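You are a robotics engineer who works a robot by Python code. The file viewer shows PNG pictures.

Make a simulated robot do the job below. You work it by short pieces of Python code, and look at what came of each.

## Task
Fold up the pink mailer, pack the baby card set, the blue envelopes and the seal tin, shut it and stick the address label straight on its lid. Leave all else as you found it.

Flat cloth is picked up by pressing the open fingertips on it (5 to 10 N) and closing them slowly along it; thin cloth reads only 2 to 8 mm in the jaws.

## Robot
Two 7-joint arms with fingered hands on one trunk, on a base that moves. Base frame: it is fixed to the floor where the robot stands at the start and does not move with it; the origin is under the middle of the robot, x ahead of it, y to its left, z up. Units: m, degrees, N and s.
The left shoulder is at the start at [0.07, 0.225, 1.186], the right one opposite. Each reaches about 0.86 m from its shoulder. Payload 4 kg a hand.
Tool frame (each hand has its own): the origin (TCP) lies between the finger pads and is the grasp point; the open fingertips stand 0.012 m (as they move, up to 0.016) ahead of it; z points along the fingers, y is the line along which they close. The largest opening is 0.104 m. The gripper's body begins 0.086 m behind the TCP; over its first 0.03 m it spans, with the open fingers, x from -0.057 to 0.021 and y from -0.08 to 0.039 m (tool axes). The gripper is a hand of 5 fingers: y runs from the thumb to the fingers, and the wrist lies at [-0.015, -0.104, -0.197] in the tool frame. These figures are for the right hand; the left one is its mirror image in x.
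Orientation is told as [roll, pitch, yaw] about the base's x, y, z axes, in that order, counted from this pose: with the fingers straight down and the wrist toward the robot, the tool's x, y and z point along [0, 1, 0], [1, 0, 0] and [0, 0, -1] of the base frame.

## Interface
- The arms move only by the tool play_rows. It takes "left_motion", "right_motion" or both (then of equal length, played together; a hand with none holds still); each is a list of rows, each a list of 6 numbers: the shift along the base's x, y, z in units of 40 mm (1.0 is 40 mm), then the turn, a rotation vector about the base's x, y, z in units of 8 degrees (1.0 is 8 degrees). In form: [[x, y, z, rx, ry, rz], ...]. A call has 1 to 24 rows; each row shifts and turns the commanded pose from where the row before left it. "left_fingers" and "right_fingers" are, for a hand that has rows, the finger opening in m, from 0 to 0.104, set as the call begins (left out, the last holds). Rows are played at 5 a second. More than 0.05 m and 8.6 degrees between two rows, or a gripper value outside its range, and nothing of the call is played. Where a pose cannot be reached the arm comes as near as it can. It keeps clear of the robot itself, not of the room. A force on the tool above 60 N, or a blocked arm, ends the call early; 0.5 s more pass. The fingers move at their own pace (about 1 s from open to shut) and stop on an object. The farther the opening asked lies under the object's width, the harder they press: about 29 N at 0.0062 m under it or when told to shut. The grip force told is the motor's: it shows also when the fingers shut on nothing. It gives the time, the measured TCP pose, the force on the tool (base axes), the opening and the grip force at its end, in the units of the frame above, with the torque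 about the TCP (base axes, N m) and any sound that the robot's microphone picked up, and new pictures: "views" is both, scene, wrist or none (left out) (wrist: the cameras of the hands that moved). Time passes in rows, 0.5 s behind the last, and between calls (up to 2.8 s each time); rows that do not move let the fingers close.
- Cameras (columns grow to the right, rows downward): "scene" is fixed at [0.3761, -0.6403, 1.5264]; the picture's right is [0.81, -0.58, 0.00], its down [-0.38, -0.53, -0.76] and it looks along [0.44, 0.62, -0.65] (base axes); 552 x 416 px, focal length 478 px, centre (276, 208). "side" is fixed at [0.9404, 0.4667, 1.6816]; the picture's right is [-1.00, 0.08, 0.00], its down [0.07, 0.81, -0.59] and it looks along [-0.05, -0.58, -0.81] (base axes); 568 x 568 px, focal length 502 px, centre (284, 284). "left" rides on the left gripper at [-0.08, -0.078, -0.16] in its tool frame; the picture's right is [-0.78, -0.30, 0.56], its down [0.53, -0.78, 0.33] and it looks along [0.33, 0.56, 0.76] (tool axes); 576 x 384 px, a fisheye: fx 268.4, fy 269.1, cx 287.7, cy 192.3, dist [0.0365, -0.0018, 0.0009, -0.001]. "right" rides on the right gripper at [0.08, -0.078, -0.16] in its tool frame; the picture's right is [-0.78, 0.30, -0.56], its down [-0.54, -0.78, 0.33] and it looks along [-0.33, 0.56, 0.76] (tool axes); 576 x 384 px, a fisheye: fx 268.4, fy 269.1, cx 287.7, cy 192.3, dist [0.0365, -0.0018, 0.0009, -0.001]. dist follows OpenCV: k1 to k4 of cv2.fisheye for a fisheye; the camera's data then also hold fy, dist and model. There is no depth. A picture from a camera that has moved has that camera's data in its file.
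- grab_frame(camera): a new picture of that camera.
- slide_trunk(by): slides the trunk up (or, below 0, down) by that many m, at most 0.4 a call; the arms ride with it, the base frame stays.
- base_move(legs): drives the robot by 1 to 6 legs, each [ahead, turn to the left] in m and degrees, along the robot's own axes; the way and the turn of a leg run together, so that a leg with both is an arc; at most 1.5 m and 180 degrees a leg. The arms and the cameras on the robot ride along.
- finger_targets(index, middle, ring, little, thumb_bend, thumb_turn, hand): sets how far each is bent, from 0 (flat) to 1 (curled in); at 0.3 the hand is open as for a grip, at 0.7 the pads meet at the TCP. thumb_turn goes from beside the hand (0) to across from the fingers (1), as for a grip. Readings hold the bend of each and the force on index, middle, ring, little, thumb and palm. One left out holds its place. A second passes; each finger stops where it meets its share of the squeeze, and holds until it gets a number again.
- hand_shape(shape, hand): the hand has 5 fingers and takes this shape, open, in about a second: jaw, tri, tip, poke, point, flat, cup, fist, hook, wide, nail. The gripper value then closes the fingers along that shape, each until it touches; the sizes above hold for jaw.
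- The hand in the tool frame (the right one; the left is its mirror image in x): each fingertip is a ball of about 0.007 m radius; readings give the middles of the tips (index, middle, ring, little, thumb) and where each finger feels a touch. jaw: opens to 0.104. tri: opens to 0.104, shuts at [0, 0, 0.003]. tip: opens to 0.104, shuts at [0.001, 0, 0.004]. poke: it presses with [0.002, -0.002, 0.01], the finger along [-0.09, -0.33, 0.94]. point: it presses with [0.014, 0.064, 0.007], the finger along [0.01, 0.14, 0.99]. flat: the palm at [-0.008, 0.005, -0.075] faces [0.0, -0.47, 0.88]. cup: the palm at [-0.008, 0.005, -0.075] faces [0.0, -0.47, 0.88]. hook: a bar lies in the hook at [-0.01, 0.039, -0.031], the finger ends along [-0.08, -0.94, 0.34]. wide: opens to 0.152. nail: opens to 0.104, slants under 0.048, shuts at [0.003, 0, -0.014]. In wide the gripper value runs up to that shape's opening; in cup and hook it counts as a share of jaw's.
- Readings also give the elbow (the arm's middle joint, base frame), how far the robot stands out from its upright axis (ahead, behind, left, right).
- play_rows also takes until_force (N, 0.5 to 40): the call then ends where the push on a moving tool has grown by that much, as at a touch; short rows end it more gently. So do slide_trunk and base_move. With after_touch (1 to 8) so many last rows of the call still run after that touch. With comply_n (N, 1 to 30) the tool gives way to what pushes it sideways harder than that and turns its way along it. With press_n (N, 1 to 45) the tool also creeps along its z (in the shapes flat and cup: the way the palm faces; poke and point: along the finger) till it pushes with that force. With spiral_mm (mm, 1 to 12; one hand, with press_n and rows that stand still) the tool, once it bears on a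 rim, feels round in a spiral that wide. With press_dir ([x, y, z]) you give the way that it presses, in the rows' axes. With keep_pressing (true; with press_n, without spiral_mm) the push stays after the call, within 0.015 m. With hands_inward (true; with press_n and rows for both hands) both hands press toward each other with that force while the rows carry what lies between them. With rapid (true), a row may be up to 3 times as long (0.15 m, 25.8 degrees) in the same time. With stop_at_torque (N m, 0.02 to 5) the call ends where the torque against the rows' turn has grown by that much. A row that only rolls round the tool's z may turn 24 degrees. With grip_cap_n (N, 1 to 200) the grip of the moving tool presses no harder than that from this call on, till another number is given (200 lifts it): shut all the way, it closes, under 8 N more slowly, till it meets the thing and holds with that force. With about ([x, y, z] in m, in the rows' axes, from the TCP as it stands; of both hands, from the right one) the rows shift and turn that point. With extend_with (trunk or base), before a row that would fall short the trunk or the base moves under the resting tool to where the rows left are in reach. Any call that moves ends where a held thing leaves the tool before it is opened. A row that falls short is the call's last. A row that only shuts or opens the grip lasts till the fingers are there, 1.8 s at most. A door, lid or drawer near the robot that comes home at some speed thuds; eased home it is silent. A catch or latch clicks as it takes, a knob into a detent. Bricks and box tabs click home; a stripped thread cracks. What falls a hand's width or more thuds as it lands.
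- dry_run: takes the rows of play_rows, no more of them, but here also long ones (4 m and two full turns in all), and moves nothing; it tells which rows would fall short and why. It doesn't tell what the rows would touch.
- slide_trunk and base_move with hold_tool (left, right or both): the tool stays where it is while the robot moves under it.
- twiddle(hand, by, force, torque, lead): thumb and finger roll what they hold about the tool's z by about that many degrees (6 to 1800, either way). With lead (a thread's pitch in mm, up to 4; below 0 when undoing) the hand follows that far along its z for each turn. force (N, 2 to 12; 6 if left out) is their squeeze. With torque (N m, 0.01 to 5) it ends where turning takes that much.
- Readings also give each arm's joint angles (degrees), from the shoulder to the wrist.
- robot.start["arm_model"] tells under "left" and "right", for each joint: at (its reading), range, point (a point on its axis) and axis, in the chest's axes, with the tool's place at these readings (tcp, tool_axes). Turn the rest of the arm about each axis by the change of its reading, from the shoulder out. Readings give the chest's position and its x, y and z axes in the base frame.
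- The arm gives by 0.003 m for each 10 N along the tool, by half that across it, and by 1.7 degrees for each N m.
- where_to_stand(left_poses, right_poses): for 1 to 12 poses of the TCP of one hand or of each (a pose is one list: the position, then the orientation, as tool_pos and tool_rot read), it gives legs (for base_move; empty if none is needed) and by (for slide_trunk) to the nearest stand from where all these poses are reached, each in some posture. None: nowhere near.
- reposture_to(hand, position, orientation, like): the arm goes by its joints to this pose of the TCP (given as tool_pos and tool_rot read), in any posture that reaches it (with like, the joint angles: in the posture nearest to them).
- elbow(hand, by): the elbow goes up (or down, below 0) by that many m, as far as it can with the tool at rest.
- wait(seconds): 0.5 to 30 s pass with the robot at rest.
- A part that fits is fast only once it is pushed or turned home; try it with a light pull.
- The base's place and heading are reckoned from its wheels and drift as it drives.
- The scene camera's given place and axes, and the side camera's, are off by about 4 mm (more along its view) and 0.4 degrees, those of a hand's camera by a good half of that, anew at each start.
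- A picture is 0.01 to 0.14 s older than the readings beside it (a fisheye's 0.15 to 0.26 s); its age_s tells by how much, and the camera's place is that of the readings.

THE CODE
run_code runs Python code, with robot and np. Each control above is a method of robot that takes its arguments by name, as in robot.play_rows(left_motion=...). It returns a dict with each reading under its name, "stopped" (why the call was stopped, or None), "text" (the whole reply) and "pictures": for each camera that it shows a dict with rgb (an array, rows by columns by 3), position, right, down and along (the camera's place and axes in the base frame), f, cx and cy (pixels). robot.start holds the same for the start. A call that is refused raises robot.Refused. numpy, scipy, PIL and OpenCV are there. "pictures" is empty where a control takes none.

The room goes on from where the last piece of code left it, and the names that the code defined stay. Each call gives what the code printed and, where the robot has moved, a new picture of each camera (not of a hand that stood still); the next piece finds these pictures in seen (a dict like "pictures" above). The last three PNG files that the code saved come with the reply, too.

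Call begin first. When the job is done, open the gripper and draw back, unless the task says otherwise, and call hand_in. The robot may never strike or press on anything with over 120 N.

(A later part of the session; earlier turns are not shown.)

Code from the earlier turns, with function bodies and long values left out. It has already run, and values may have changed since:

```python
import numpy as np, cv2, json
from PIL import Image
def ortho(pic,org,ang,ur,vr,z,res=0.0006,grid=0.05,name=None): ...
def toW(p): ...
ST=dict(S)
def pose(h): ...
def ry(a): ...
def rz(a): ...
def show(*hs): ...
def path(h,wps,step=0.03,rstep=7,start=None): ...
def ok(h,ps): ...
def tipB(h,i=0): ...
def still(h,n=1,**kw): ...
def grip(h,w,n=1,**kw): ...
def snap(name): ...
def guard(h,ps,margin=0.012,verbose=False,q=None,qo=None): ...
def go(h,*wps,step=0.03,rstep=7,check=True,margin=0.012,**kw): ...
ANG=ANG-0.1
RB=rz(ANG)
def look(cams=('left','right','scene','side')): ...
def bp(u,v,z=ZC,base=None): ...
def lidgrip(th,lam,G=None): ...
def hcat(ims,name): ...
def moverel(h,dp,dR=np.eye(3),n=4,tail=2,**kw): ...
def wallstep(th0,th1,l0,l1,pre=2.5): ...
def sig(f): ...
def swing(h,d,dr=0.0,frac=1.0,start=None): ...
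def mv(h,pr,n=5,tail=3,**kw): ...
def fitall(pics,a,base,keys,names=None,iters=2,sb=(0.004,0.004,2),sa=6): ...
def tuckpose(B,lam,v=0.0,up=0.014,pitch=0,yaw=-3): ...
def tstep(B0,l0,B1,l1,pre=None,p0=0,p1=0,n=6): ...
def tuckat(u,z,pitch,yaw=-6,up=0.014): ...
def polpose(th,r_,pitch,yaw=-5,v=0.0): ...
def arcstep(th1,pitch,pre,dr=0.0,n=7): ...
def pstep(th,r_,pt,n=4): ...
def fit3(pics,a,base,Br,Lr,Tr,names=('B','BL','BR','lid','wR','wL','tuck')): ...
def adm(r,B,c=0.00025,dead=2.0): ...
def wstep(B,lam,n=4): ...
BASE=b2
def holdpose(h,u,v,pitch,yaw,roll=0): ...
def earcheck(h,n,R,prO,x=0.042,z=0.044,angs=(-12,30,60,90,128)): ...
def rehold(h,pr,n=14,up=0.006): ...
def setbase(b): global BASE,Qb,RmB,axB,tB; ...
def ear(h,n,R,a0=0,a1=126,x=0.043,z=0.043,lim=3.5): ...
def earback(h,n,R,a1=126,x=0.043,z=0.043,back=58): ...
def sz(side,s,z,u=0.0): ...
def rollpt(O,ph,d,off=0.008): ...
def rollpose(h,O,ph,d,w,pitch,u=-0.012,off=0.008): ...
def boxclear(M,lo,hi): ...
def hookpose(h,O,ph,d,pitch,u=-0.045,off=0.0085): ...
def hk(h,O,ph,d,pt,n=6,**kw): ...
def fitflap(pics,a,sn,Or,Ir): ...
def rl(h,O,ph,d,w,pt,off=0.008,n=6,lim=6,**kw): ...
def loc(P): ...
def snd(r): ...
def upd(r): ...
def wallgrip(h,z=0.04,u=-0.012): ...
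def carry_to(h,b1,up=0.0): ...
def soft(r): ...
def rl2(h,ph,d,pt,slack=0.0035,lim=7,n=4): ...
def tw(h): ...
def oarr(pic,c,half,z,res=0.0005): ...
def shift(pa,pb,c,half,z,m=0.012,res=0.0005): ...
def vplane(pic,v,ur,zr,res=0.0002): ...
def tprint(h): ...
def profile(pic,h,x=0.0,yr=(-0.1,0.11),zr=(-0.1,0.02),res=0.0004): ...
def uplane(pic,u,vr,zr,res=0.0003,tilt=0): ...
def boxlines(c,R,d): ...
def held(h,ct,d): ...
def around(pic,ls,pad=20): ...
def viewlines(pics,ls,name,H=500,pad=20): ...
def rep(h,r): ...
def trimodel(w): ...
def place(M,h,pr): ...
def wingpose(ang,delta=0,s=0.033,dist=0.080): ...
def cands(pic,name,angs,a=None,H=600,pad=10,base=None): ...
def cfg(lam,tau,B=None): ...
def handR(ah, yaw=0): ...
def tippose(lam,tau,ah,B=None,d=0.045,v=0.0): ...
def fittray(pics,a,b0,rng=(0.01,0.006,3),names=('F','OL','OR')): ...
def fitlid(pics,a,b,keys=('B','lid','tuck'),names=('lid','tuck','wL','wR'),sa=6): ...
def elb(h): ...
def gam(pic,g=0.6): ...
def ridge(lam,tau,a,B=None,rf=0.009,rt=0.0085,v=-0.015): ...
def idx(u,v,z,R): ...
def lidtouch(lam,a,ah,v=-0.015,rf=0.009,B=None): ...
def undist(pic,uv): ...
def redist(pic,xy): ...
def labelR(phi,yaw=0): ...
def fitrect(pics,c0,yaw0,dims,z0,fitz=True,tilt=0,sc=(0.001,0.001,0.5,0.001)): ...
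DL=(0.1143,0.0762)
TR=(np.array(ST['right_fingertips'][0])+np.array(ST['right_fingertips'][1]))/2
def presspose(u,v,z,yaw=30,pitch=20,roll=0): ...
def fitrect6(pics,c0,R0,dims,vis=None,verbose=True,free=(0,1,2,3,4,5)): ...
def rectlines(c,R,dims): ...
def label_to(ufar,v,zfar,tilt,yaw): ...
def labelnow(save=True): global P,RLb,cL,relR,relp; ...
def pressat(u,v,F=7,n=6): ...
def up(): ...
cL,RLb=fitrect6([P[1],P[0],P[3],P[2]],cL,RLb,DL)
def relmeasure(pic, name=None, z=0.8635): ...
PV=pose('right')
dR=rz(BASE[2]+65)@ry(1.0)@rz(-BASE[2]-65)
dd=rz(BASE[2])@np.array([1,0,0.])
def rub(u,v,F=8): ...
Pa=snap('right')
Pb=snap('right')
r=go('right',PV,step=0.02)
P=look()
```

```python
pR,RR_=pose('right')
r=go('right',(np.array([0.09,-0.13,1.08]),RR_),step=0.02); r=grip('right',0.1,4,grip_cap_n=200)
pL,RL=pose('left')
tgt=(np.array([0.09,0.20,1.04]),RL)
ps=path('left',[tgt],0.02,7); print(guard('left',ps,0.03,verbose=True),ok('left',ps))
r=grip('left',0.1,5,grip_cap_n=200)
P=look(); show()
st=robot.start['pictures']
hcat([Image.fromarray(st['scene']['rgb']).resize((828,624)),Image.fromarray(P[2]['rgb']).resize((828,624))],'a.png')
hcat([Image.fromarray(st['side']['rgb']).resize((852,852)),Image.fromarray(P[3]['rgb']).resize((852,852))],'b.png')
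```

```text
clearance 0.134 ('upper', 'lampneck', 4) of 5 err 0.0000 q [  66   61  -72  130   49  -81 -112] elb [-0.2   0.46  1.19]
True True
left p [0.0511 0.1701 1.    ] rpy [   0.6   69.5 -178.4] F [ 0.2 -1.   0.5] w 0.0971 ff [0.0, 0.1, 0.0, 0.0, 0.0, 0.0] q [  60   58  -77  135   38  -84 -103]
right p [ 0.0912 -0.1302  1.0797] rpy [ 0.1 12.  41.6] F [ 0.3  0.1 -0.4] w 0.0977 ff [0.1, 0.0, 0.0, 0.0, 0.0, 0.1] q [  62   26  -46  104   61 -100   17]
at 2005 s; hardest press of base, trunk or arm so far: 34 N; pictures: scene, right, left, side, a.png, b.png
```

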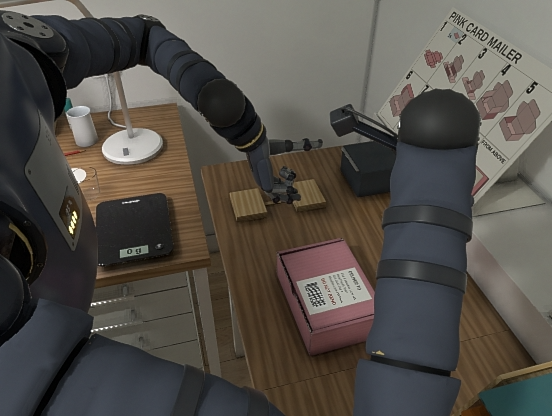

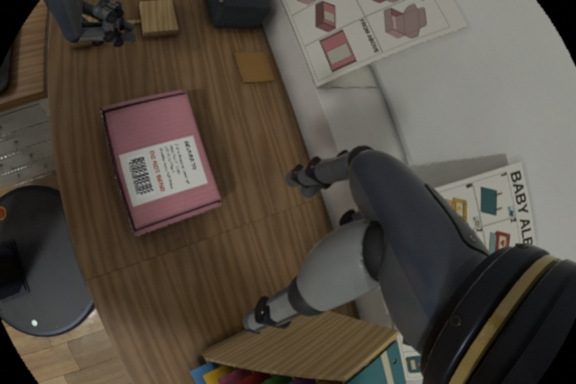

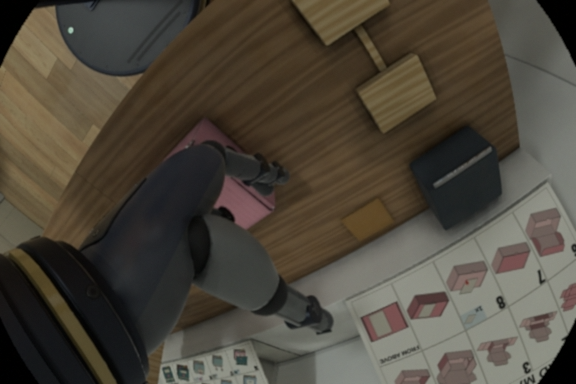

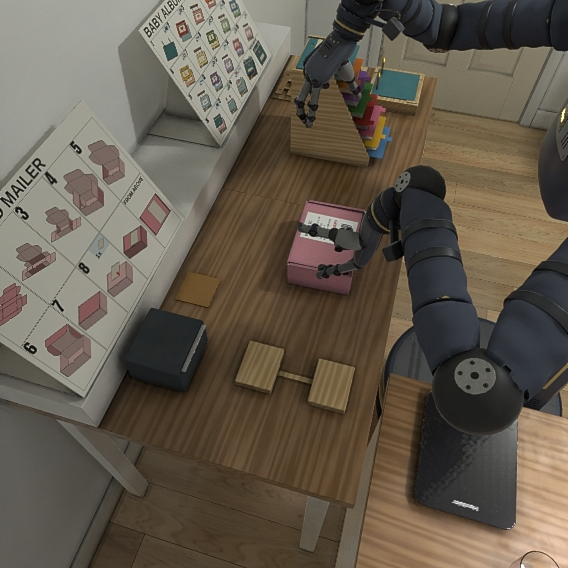

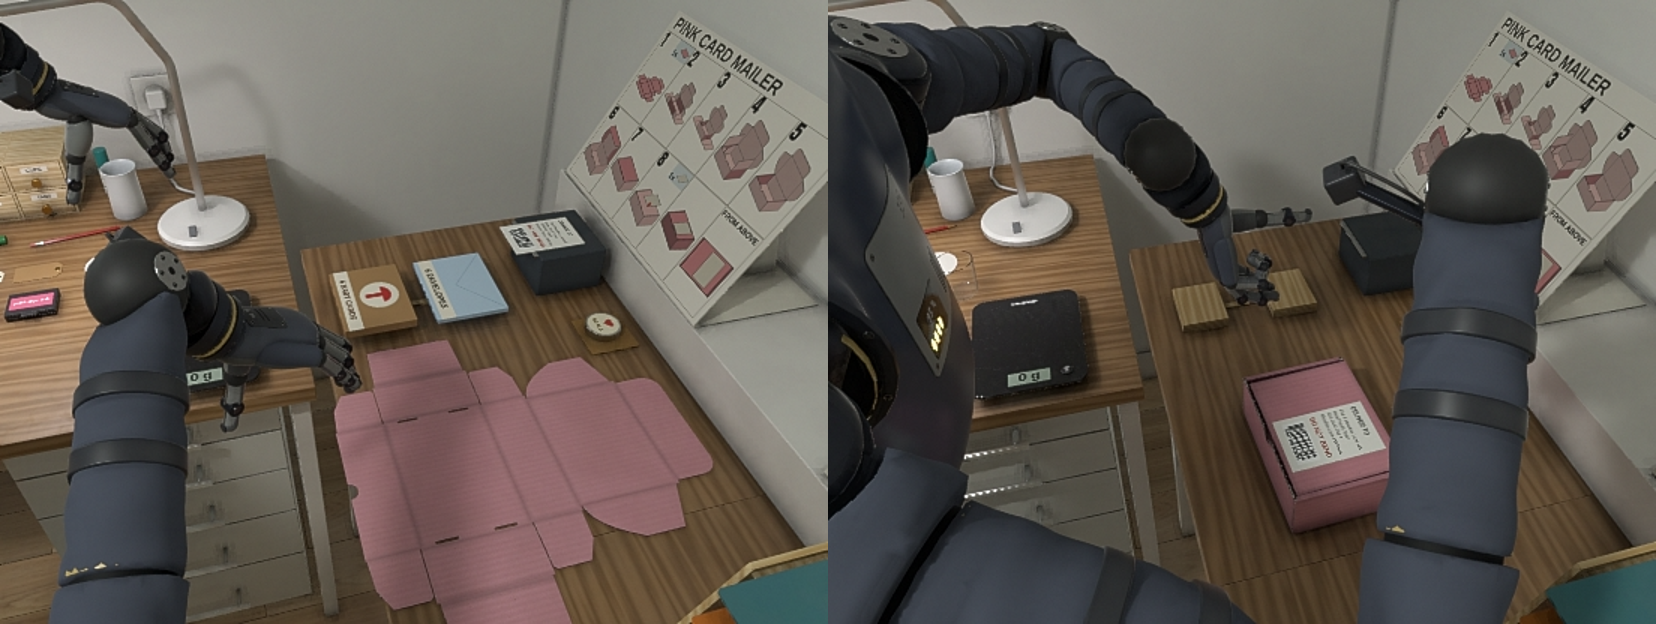

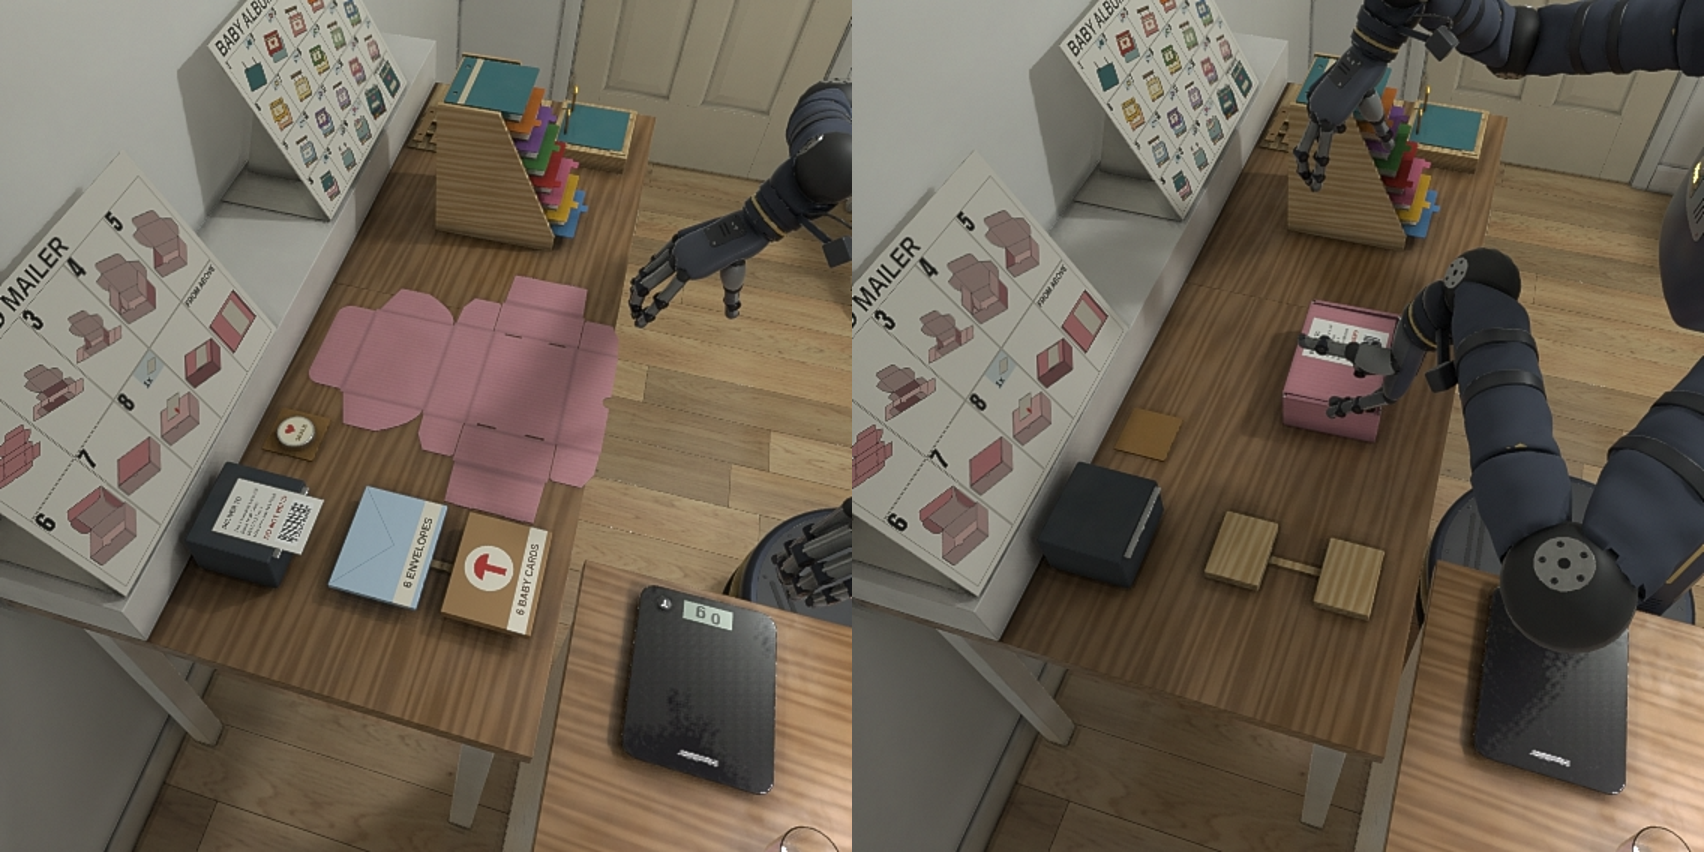

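```python
r=go('left',tgt,step=0.02,margin=0.03)
upd(robot.wait(seconds=10)); P=look(); show()
cL,RLb=fitrect6([P[1],P[2],P[3]],cL,RLb,DL)
hcat([Image.fromarray(P[2]['rgb'][220:370,255:405]).resize((600,600),Image.BICUBIC),Image.fromarray(P[1]['rgb'][80:240,80:240]).resize((600,600),Image.BICUBIC),Image.fromarray(P[3]['rgb'][180:310,260:390]).resize((600,600),Image.BICUBIC)],'a.png')
```

```text
left p [0.0894 0.2005 1.0383] rpy [   0.6   69.5 -178.4] F [-0.1 -0.3  0.7] w 0.0971 ff [0.1, 0.0, 0.0, 0.0, 0.0, 0.0] q [  65   61  -72  130   48  -81 -112]
right p [ 0.0912 -0.1302  1.0797] rpy [ 0.1 12.  41.6] F [-0.8  0.2 -0.9] w 0.0977 ff [0.0, 0.0, 0.0, 0.1, 0.0, 0.0] q [  62   26  -46  104   61 -100   17]
c [ 0.0519 -0.0099  0.8635] loc [ 0.0003 -0.0208  0.0622] yaw 1.05 tilt -2.2 roll -0.4 4.31
at 2017 s; hardest press of base, trunk or arm so far: 34 N; pictures: scene, left, side, a.png
```

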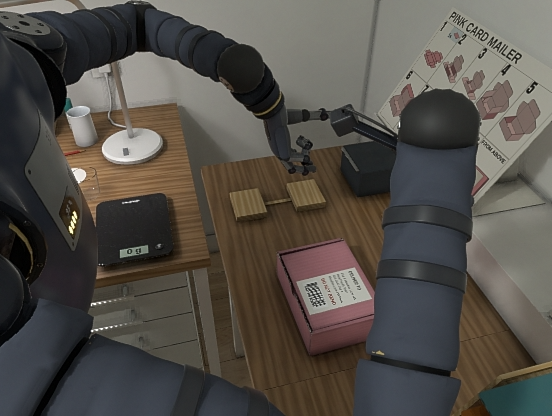

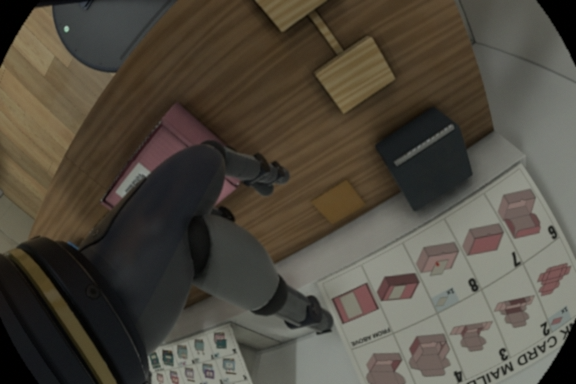

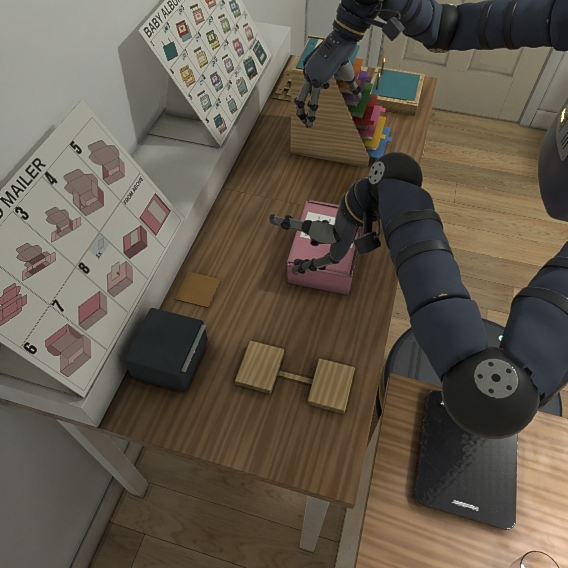

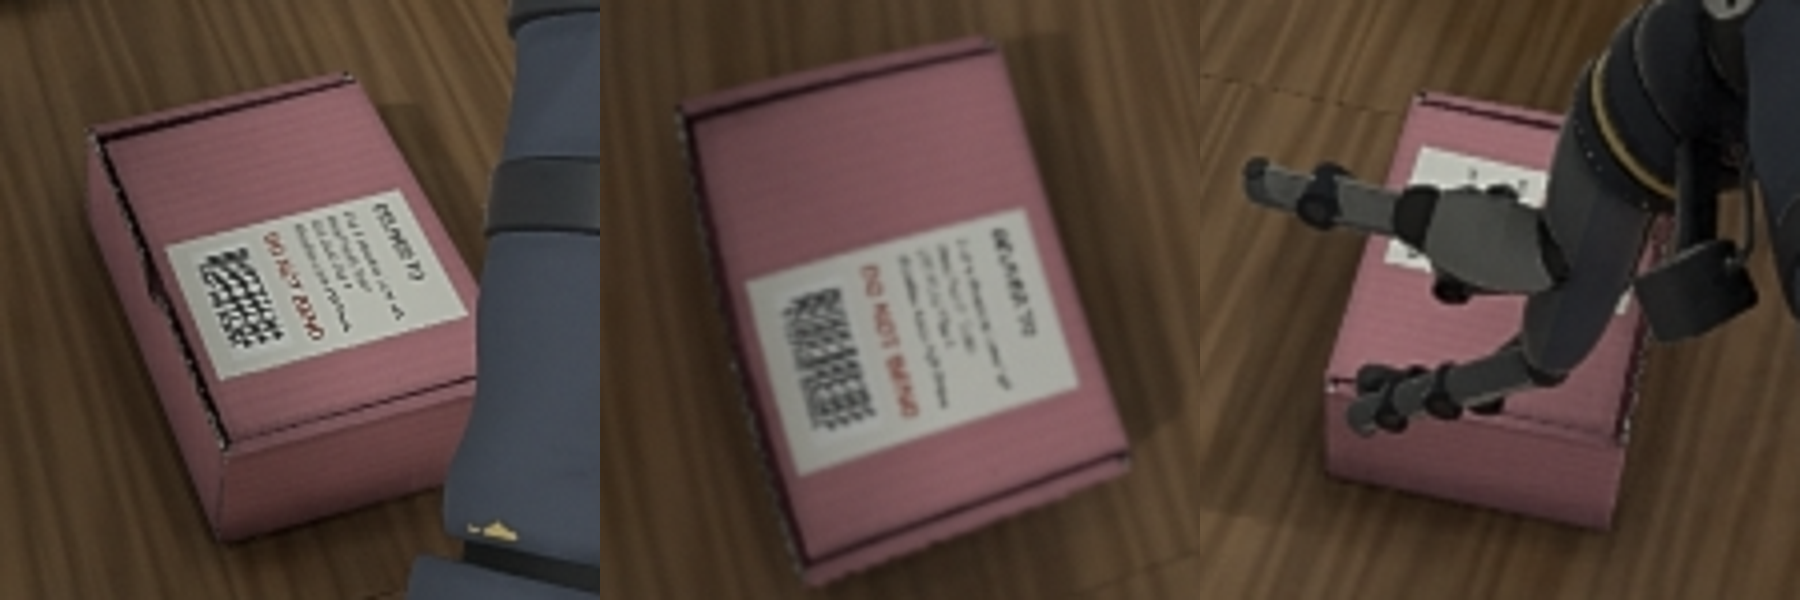

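Request:
hand_in()

```text
Handed in.
```

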